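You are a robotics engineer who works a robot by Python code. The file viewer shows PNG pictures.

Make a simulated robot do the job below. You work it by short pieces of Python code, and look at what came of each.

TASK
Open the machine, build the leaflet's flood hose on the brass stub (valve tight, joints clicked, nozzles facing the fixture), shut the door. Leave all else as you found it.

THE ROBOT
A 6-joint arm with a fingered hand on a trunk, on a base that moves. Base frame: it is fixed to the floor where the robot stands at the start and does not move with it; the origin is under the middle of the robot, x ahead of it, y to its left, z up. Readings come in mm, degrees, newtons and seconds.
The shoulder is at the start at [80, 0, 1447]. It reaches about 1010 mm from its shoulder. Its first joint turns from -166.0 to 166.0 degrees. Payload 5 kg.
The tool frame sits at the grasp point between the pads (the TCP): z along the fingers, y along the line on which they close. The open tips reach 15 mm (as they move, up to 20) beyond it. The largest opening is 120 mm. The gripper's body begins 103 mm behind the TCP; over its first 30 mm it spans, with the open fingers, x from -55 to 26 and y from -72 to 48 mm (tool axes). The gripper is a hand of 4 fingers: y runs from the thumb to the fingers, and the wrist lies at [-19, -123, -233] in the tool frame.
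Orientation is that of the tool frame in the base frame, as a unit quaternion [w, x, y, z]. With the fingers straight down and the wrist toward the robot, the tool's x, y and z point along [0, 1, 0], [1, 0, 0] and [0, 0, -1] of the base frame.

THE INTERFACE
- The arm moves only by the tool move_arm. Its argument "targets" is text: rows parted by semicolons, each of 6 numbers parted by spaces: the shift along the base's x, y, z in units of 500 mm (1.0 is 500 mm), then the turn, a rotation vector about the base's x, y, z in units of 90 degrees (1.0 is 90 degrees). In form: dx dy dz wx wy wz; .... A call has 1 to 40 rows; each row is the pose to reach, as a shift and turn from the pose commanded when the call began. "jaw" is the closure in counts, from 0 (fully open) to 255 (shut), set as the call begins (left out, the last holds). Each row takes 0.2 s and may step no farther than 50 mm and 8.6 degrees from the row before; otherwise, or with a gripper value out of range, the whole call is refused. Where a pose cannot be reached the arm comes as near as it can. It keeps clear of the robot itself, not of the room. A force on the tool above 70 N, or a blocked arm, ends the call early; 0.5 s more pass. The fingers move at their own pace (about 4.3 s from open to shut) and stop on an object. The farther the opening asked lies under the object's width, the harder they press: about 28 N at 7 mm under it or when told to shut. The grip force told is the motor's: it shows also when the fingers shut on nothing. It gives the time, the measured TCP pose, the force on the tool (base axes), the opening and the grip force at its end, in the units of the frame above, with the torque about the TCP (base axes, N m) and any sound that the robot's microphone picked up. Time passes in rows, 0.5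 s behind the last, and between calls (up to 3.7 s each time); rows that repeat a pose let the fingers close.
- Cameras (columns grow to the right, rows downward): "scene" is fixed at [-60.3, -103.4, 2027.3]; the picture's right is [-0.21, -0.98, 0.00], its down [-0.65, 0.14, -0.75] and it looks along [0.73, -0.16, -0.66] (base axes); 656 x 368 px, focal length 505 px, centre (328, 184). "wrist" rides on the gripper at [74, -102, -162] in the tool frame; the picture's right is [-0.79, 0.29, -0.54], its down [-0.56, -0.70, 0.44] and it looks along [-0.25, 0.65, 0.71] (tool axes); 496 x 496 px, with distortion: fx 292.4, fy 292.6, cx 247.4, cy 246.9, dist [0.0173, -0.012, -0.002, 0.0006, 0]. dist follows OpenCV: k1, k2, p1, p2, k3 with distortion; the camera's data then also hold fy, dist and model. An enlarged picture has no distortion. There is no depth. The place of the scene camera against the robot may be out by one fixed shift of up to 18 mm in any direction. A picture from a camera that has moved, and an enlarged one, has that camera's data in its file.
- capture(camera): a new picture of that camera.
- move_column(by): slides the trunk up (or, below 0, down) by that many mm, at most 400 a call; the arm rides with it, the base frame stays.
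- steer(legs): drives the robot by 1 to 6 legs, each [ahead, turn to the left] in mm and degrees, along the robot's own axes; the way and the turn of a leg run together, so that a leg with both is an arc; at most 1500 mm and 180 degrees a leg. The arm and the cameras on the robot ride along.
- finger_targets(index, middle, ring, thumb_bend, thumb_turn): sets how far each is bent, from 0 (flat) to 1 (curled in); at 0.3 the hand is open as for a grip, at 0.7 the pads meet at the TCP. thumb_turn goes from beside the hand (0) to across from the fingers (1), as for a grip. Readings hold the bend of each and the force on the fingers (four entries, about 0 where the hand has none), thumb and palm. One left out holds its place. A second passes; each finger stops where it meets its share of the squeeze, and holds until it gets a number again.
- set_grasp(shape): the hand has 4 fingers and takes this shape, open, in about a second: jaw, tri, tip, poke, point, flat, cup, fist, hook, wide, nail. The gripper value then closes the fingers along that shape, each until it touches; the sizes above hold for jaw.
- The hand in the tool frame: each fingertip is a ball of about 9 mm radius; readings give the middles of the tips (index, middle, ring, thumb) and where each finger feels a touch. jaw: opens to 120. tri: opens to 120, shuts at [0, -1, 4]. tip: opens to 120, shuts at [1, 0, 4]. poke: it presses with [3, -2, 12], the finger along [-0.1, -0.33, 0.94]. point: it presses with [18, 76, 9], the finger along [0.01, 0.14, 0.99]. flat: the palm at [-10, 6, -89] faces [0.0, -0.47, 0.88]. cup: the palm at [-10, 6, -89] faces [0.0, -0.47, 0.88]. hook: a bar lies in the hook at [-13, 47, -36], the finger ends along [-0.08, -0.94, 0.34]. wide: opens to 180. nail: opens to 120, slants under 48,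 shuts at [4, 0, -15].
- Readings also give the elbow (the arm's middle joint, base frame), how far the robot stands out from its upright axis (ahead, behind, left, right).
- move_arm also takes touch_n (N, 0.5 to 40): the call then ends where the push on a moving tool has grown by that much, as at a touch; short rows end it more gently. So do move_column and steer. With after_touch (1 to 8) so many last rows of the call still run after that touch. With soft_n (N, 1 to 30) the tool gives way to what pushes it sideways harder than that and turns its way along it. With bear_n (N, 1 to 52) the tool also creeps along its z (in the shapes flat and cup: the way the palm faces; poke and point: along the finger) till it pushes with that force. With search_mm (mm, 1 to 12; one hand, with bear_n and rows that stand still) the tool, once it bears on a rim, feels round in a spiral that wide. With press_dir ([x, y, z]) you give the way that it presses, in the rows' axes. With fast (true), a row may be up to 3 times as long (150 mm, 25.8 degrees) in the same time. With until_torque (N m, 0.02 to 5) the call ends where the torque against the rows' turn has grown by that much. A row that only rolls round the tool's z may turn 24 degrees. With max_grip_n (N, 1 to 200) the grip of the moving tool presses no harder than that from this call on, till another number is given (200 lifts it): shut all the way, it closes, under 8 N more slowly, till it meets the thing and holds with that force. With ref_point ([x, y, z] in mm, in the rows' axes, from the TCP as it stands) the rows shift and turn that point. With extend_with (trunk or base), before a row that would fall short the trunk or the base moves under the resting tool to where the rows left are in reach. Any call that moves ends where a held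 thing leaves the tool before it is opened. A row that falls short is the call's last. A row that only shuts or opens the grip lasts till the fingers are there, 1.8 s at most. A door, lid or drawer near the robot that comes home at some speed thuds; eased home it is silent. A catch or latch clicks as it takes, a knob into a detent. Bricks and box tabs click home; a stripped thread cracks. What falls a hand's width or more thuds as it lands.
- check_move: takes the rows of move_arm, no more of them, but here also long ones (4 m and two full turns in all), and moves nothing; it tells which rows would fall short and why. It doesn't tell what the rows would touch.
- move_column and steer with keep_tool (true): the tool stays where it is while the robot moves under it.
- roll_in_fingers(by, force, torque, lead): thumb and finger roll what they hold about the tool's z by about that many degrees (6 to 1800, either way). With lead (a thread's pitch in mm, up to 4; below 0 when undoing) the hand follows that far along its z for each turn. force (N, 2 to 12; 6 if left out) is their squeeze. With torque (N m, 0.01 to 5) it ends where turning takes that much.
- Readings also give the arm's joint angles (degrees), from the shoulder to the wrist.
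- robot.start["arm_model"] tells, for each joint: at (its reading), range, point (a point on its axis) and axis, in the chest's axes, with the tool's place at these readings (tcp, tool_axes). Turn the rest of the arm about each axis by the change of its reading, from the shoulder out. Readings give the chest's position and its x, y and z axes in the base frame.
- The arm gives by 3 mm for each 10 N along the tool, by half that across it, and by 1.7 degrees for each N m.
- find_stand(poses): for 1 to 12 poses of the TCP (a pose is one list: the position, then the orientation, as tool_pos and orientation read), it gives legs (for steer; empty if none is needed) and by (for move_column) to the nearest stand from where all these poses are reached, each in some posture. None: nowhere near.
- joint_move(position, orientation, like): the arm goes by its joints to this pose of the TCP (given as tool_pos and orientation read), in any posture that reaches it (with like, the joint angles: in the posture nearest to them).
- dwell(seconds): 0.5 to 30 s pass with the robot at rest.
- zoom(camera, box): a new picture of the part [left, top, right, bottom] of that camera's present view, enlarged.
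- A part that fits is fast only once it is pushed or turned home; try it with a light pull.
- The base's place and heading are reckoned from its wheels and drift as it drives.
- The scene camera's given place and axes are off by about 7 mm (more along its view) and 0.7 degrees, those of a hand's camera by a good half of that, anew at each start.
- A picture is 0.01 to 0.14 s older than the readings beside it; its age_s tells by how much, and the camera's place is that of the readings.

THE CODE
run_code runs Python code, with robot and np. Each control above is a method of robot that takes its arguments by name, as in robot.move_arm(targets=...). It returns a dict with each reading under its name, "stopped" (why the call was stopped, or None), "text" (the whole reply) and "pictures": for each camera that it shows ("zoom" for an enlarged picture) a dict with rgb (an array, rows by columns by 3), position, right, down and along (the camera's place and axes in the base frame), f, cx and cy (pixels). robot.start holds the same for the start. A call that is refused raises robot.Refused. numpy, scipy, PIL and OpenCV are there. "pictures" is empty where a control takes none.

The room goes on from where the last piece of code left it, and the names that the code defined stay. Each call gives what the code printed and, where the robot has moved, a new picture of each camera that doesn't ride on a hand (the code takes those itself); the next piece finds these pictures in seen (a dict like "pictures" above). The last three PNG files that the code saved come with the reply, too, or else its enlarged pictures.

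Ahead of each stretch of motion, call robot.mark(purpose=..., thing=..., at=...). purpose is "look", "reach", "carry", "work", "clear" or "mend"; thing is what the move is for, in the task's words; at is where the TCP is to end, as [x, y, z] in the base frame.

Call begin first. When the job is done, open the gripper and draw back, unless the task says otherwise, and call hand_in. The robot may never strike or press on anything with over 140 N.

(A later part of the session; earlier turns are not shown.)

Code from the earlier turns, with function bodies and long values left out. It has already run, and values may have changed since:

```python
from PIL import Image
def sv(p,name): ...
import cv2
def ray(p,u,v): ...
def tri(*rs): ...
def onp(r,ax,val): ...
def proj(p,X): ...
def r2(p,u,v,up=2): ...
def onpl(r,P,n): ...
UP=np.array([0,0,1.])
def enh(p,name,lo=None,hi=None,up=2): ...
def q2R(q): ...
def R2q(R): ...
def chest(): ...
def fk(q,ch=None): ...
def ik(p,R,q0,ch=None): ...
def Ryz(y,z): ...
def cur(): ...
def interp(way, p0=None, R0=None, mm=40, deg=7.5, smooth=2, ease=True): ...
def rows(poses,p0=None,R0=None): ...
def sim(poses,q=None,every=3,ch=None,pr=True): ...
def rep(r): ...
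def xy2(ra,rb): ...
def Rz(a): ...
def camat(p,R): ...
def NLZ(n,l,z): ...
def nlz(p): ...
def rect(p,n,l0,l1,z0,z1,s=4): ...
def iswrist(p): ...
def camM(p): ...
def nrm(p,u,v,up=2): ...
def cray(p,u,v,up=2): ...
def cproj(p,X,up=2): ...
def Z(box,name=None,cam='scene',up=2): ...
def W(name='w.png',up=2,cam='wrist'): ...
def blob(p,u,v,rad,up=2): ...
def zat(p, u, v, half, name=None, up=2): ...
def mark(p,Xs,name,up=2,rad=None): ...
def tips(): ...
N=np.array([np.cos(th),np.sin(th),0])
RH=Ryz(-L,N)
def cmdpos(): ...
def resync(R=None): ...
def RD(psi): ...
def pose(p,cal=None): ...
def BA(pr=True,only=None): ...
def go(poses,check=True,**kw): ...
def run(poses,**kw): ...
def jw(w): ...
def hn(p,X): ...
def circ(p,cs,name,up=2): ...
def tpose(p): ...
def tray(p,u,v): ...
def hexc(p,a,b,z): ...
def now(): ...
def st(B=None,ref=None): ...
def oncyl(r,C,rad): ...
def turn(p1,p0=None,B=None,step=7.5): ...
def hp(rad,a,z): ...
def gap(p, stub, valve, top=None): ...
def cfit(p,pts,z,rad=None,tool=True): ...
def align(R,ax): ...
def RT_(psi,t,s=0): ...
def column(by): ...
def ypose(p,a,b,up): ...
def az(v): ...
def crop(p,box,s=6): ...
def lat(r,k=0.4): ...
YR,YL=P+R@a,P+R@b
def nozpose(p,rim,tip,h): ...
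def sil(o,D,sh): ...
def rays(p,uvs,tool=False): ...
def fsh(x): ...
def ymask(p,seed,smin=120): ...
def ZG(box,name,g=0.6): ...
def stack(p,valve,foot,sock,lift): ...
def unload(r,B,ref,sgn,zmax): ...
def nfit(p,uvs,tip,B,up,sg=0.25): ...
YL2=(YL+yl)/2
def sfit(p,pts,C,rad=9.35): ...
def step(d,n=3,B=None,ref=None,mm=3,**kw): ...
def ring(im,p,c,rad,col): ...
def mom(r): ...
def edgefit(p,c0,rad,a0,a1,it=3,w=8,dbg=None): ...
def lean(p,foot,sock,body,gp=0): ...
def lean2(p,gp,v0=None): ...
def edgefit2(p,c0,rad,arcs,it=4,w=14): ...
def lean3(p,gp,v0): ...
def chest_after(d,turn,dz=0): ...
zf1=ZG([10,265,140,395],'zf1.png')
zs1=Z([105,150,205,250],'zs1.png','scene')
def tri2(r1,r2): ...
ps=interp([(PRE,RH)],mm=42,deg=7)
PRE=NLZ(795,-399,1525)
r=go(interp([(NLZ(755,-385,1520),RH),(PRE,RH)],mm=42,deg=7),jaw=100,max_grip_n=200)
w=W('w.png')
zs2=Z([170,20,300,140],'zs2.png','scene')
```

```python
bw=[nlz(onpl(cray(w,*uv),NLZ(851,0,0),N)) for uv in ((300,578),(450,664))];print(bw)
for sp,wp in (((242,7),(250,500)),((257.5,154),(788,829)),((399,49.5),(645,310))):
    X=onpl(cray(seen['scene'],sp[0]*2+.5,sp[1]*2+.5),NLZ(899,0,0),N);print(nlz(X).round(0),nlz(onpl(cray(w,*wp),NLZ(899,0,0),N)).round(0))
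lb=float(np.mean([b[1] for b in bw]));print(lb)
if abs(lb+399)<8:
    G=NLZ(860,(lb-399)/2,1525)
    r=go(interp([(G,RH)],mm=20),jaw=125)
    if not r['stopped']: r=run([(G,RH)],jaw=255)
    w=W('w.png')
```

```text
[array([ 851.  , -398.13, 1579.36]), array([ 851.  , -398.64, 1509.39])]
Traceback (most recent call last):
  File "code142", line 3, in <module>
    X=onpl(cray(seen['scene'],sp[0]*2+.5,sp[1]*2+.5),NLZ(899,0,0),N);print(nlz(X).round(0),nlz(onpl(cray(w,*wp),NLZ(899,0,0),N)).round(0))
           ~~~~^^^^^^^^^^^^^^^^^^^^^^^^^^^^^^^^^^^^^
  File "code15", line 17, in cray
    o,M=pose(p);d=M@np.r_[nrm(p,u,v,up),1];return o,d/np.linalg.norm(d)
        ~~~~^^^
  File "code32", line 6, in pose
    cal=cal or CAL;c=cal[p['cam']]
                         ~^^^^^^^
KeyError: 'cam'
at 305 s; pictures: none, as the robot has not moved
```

```python
G=NLZ(860,-398.5,1525)
r=go(interp([(G,RH)],mm=20),jaw=125)
if not r['stopped']: r=run([(G,RH)],jaw=255)
w=W('w.png')
ps=interp([(NLZ(860,110,1525),RH)],mm=20);sim(ps,every=6);print(robot.check_move(targets=rows(ps))['text'])
```

```text
t 307.5 stop None pos [937.5, -135.9, 1524.2] F [-0.5, 0.5, -0.1] T [0.04, 0.02, -0.01] w 60.7 gf 0.1 ff [0.0, 0.0, 0.0, 0.1, 0.0, 0.0] q [7.8, 47.5, 0.0, 82.8, -17.9, -41.7, 103.7]
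   > joints allow a turn about the tool's z of: [120.0, -40.0]
t 310.0 stop None pos [946.2, -130.4, 1521.9] F [15.8, 3.4, 1.2] T [-0.04, -0.11, 0.11] w 16.0 gf 28.0 ff [13.3, 5.9, 3.2, 0.1, 18.1, 0.1] q [7.7, 47.9, 0.0, 81.7, -18.0, -40.8, 103.9]
   > mean force: [2.67, -0.05, 0.52]
   > touch: [[8.1, 14.8, -6.7], [-13.6, 9.5, -4.2], [-36.1, 12.5, -5.1], [1.2, -7.0, -9.2]]
   > joints allow a turn about the tool's z of: [120.0, -40.0]
0 [ 935. -127. 1525.] q [  7.  47.  85. -19. -43. 104.] dq3 el [ 400.  -38. 1308.] wr [ 677.  -75. 1506.] 
6 [ 902.  -14. 1525.] q [ -4.  43.  94. -31. -51. 111.] dq2 el [ 383.   22. 1284.] wr [ 643.   37. 1506.] 
12 [ 868.   98. 1525.] q [-16.  41.  98. -44. -58. 117.] dq2 el [ 365.   83. 1276.] wr [ 610.  150. 1506.] 
18 [ 835.  211. 1525.] q [-28.  42.  96. -56. -63. 124.] dq2 el [ 347.  144. 1281.] wr [ 576.  262. 1506.] 
24 [ 801.  323. 1525.] q [-39.  46.  88. -68. -68. 132.] dq2 el [ 328.  204. 1301.] wr [ 543.  374. 1506.] 
26 [ 793.  351. 1525.] q [-42.  47.  85. -70. -69. 135.] dq1 el [ 324.  219. 1308.] wr [ 534.  403. 1506.] 
every row is in reach
fingertips at the last pose, as now bent (base frame): [[799.0, 339.0, 1532.0], [799.0, 341.0, 1511.0], [798.0, 334.0, 1489.0], [791.0, 361.0, 1526.0]]
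at 310 s; pictures: scene, w.png
```

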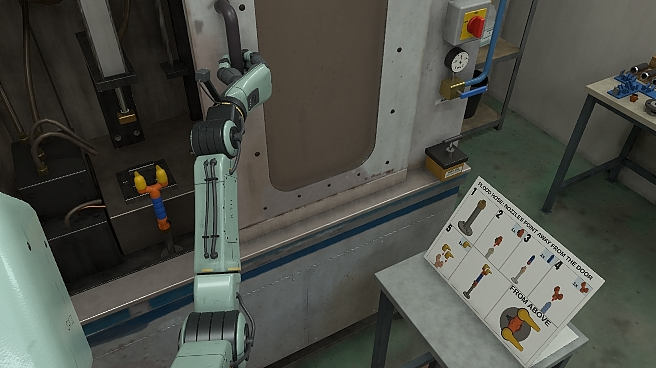

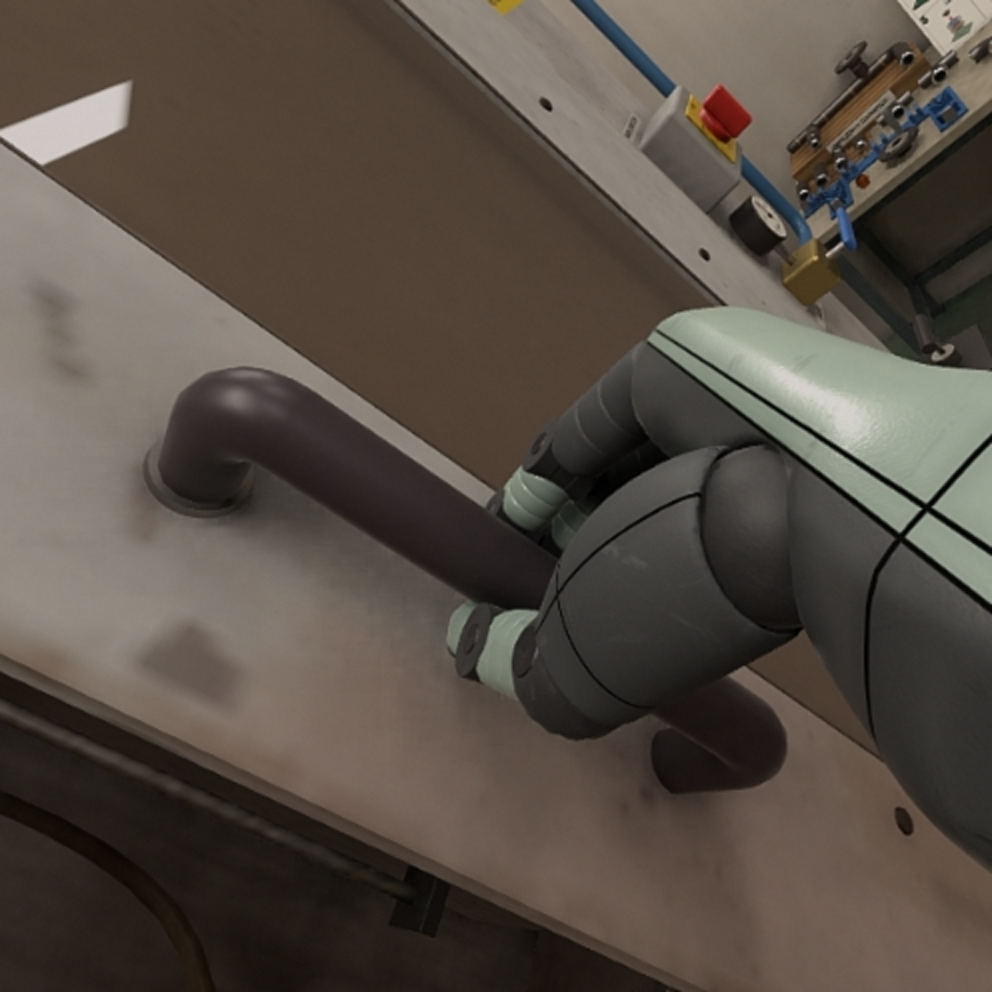

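```python
robot.mark(purpose='work',thing='door',at=list(NLZ(868,72,1524)))
r=go(interp([(NLZ(868,-370,1524),RH),(NLZ(868,45,1524),RH)],mm=20))
print(nlz(cur()[0]),nlz(np.array(r['ft_force'])))
w=W('w.png')
```

```text
t 315.3 stop None pos [826.1, 285.9, 1521.3] F [11.6, -12.3, -0.4] T [0.12, -0.08, 0.32] w 12.7 gf 27.9 ff [21.5, 6.2, 2.8, 0.0, 14.8, 0.0] q [-34.8, 45.1, 0.0, 87.7, -63.9, -64.6, 131.7]
   > touch: [[9.1, 24.6, -16.8], [-12.9, 17.6, -8.3], [-35.1, 20.3, -9.8], [1.6, 0.3, -12.2]]
   > joints allow a turn about the tool's z of: [70.0, -80.0]
[ 873.36   37.82 1521.3 ] [  7.6 -15.1  -0.4]
at 315 s; pictures: scene, w.png
```

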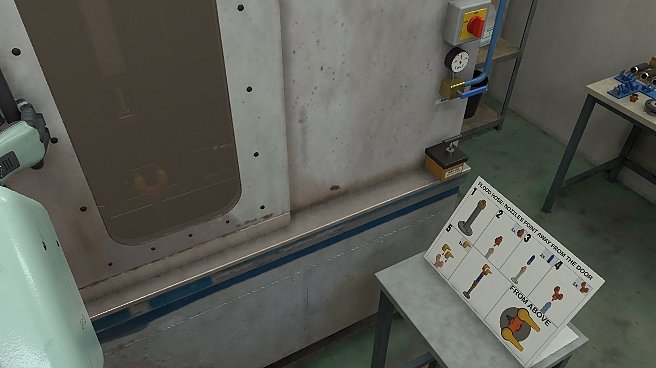

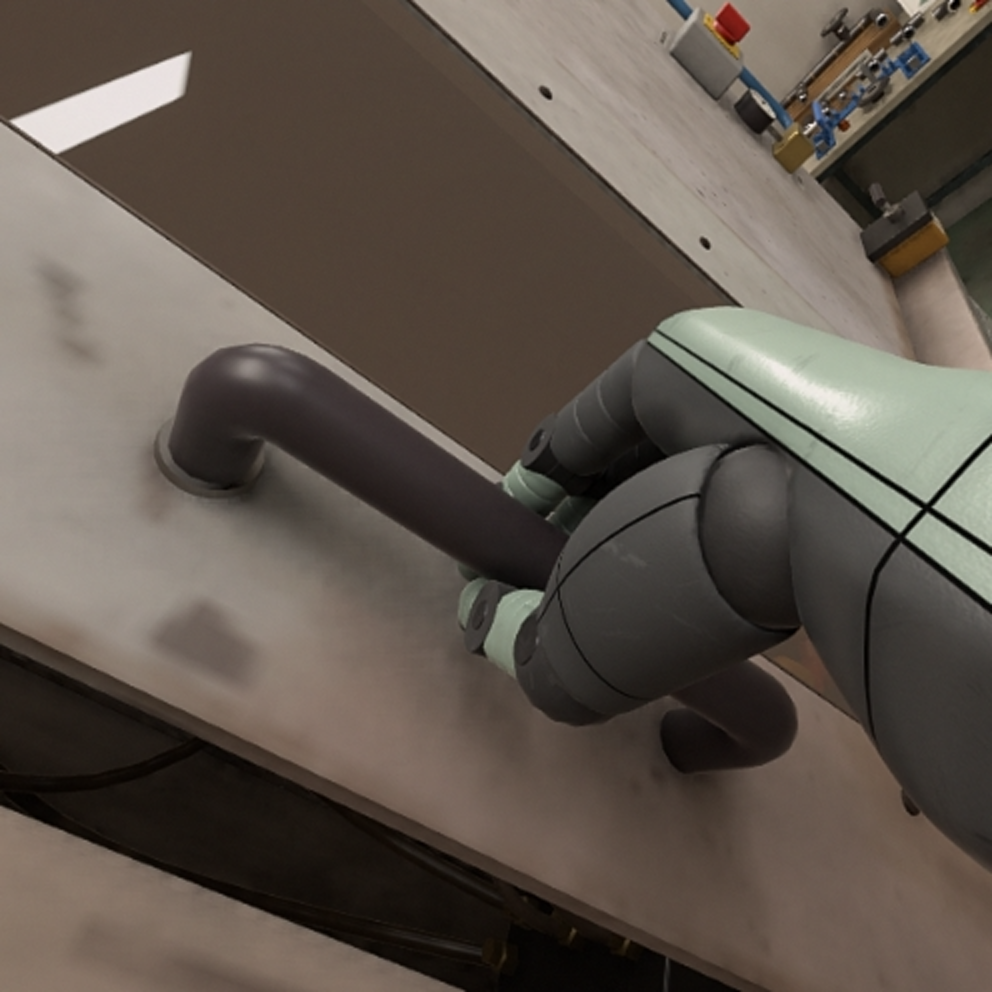

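```python
def dark(rgb,u,v,h=6):
    g=rgb.astype(float).mean(2);u0,v0_=int(round(u)),int(round(v));c=g[v0_-h:v0_+h+1,u0-h:u0+h+1];m=np.clip(np.median(c)-15-c,0,None)
    yy,xx=np.mgrid[-h:h+1,-h:h+1];return u0+(m*xx).sum()/m.sum(),v0_+(m*yy).sum()/m.sum()
def doorgap(uv):
    sc_=W(None,cam='scene');a=dark(robot.start['pictures']['scene']['rgb'],231,93.5);b=dark(sc_['rgb'],*uv)
    X=[nlz(onpl(cray(sc_,2*p[0]+.5,2*p[1]+.5),NLZ(899,0,0),N)) for p in (a,b)];print(np.round(a,2),np.round(b,2),'left to go',(X[0]-X[1]).round(1));return (X[0]-X[1])[1]
g_=doorgap((249,89))
if 25<g_<60:
    r=go(interp([(NLZ(870,45+g_+9,1524),RH)],mm=5,ease=False),touch_n=20)
    print(nlz(cur()[0]),nlz(np.array(r['ft_force'])))
    doorgap((231,93.5));w=W('w.png')
```

```text
[231.03  93.51] [248.82  88.86] left to go [ 0.  43.6 -0. ]
t 317.8 stop None pos [815.6, 328.5, 1521.7] F [12.1, -20.3, 0.3] T [0.15, -0.12, 0.45] w 11.1 gf 28.2 ff [25.5, 6.8, 2.9, 0.0, 13.3, 0.0] q [-39.1, 47.3, 0.0, 82.9, -68.5, -66.7, 135.7]
   > touch: [[10.2, 24.9, -17.7], [-13.8, 23.1, -15.4], [-36.1, 20.9, -10.7], [2.1, 0.7, -13.8]]
   > joints allow a turn about the tool's z of: [70.0, -90.0]
   > heard: thud
[ 875.47   81.64 1521.7 ] [  5.79 -22.91   0.3 ]
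[231.03  93.51] [231.05  93.51] left to go [0. 0. 0.]
at 318 s; pictures: scene, w.png
```

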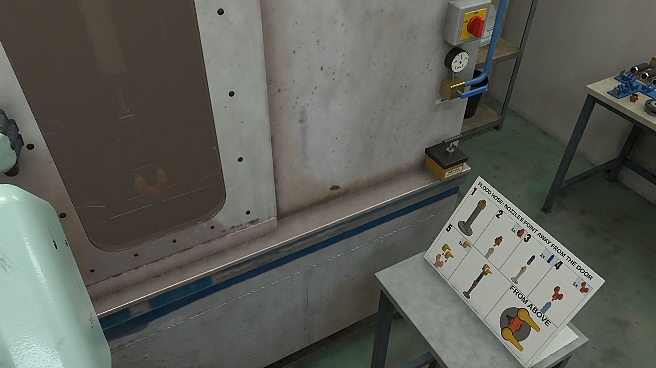

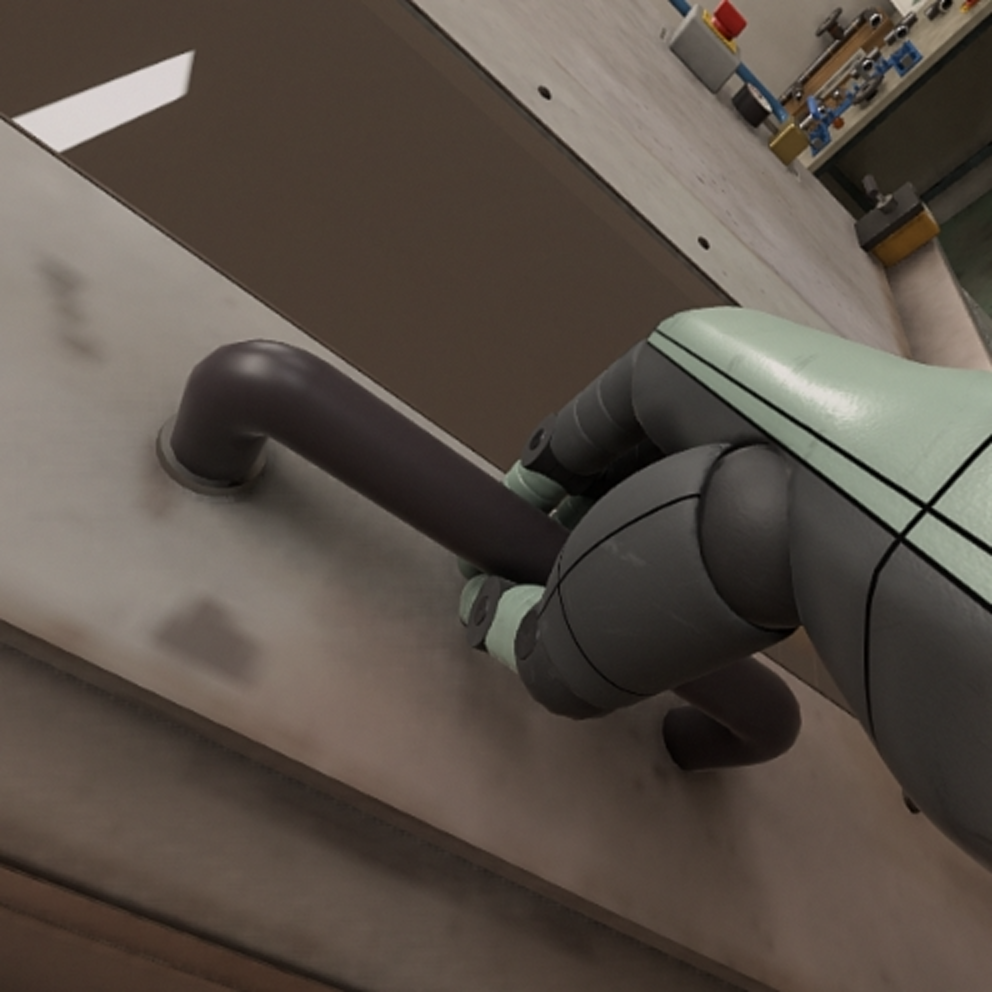

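```python
END=NLZ(720,50,1500)
robot.mark(purpose='clear',thing='door handle',at=list(END))
r=go(interp([(NLZ(868,76,1524),RH)],mm=2.8,ease=False),jaw=0)
if not r['stopped'] and r['grip_width']>45:
    r=go(interp([(NLZ(805,75,1524),RH),(END,RH)],mm=22))
doorgap((231,93.5));w=W('w.png')
zs3=Z([105,150,205,250],None,'scene');im=zs3['rgb'].astype(float);im=np.clip((im-np.percentile(im,1))*4,0,255).astype(np.uint8);Image.fromarray(cv2.resize(im,None,fx=2,fy=2,interpolation=cv2.INTER_CUBIC)).save('win.png')
Image.fromarray(np.vstack([robot.start['pictures']['scene']['rgb'],W(None,cam='scene')['rgb']])).resize((984,1104)).save('cmp.png')
```

```text
t 319.9 stop None pos [810.1, 320.5, 1523.9] F [-0.1, 0.2, -0.1] T [-0.02, -0.03, -0.03] w 98.8 gf 0.1 ff [0.0, 0.0, 0.0, 0.1, 0.0, 0.0] q [-38.3, 46.3, 0.0, 85.2, -67.4, -66.6, 133.9]
   > joints allow a turn about the tool's z of: [70.0, -90.0]
t 322.2 stop None pos [676.3, 252.8, 1498.7] F [1.1, 0.0, -0.8] T [-0.02, -0.04, 0.01] w 118.2 gf 0.0 ff [0.0, 0.0, 0.1, 0.0, 0.0, 0.0] q [-41.8, 28.7, 0.0, 116.7, -65.7, -74.2, 121.4]
   > joints allow a turn about the tool's z of: [80.0, -80.0]
[231.03  93.51] [231.05  93.51] left to go [0. 0. 0.]
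at 322 s; pictures: scene, w.png, win.png, cmp.png
```

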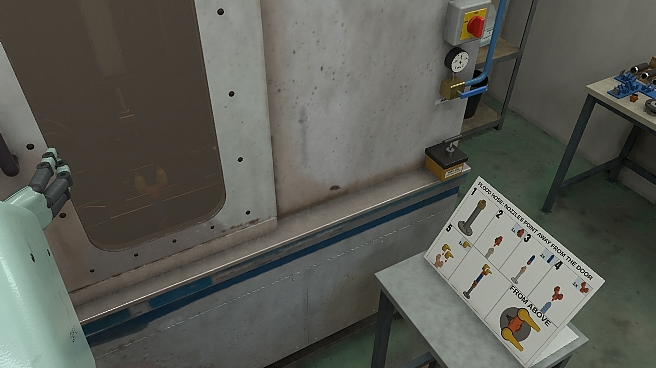

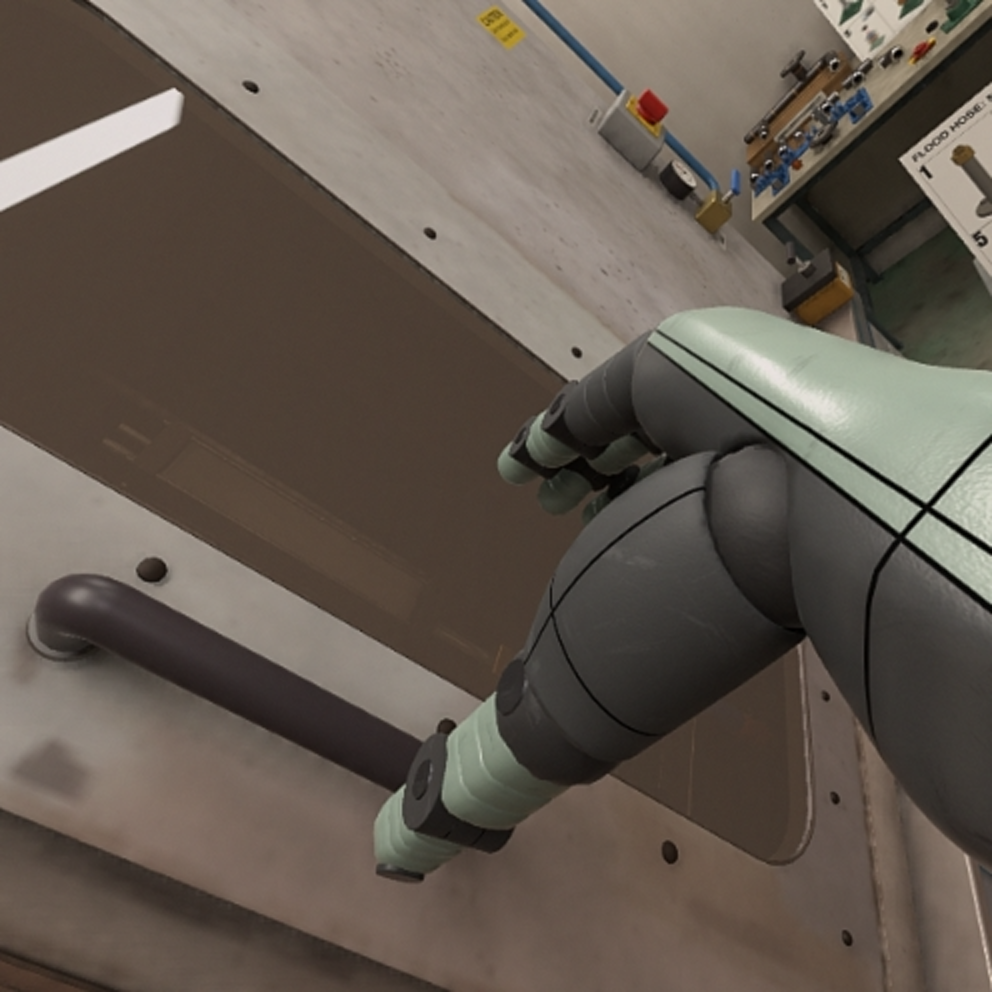

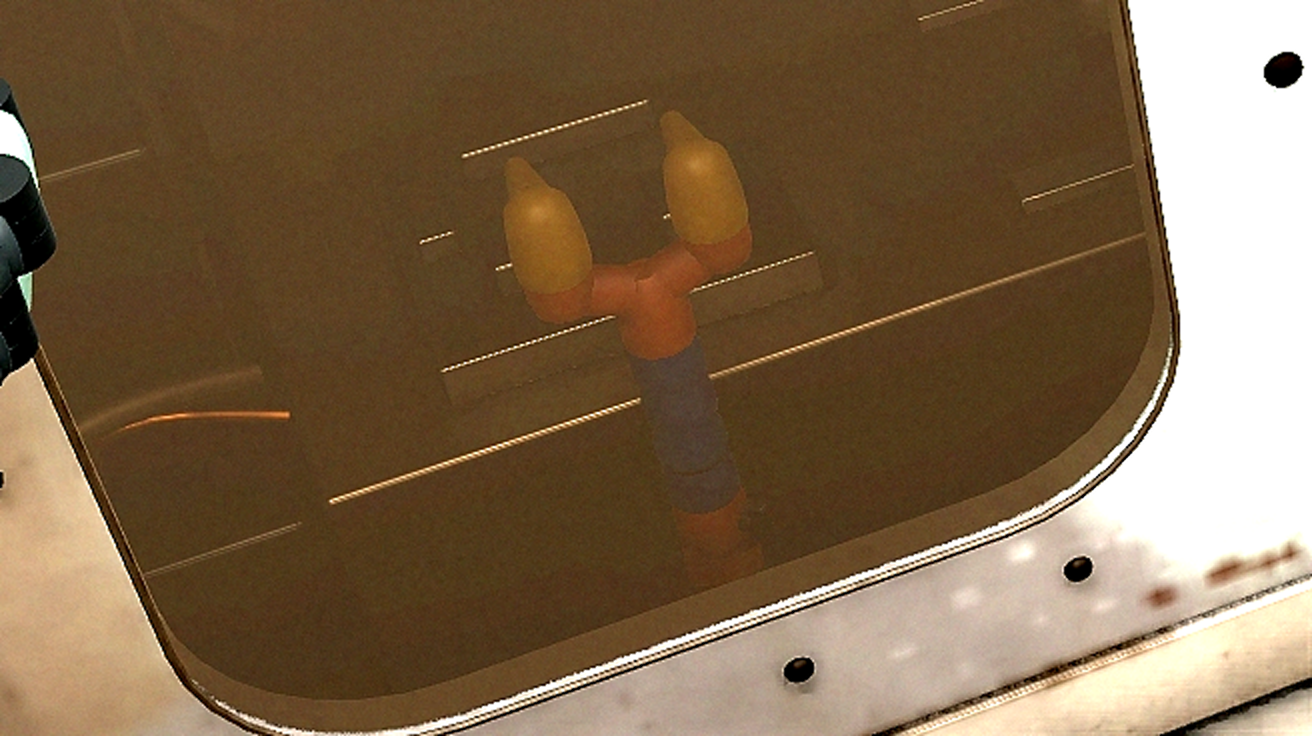

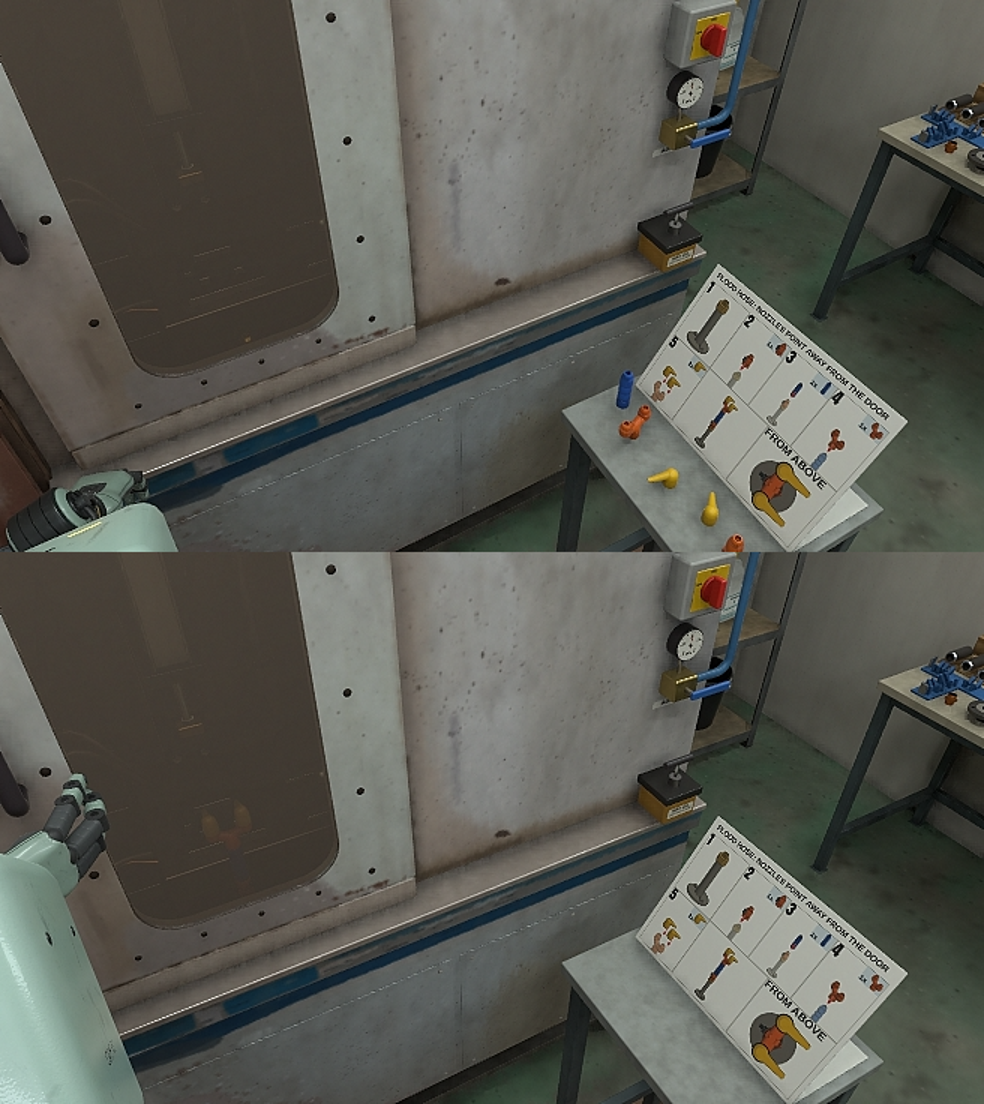

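Request:
hand_in()

```text
Handed in.
```

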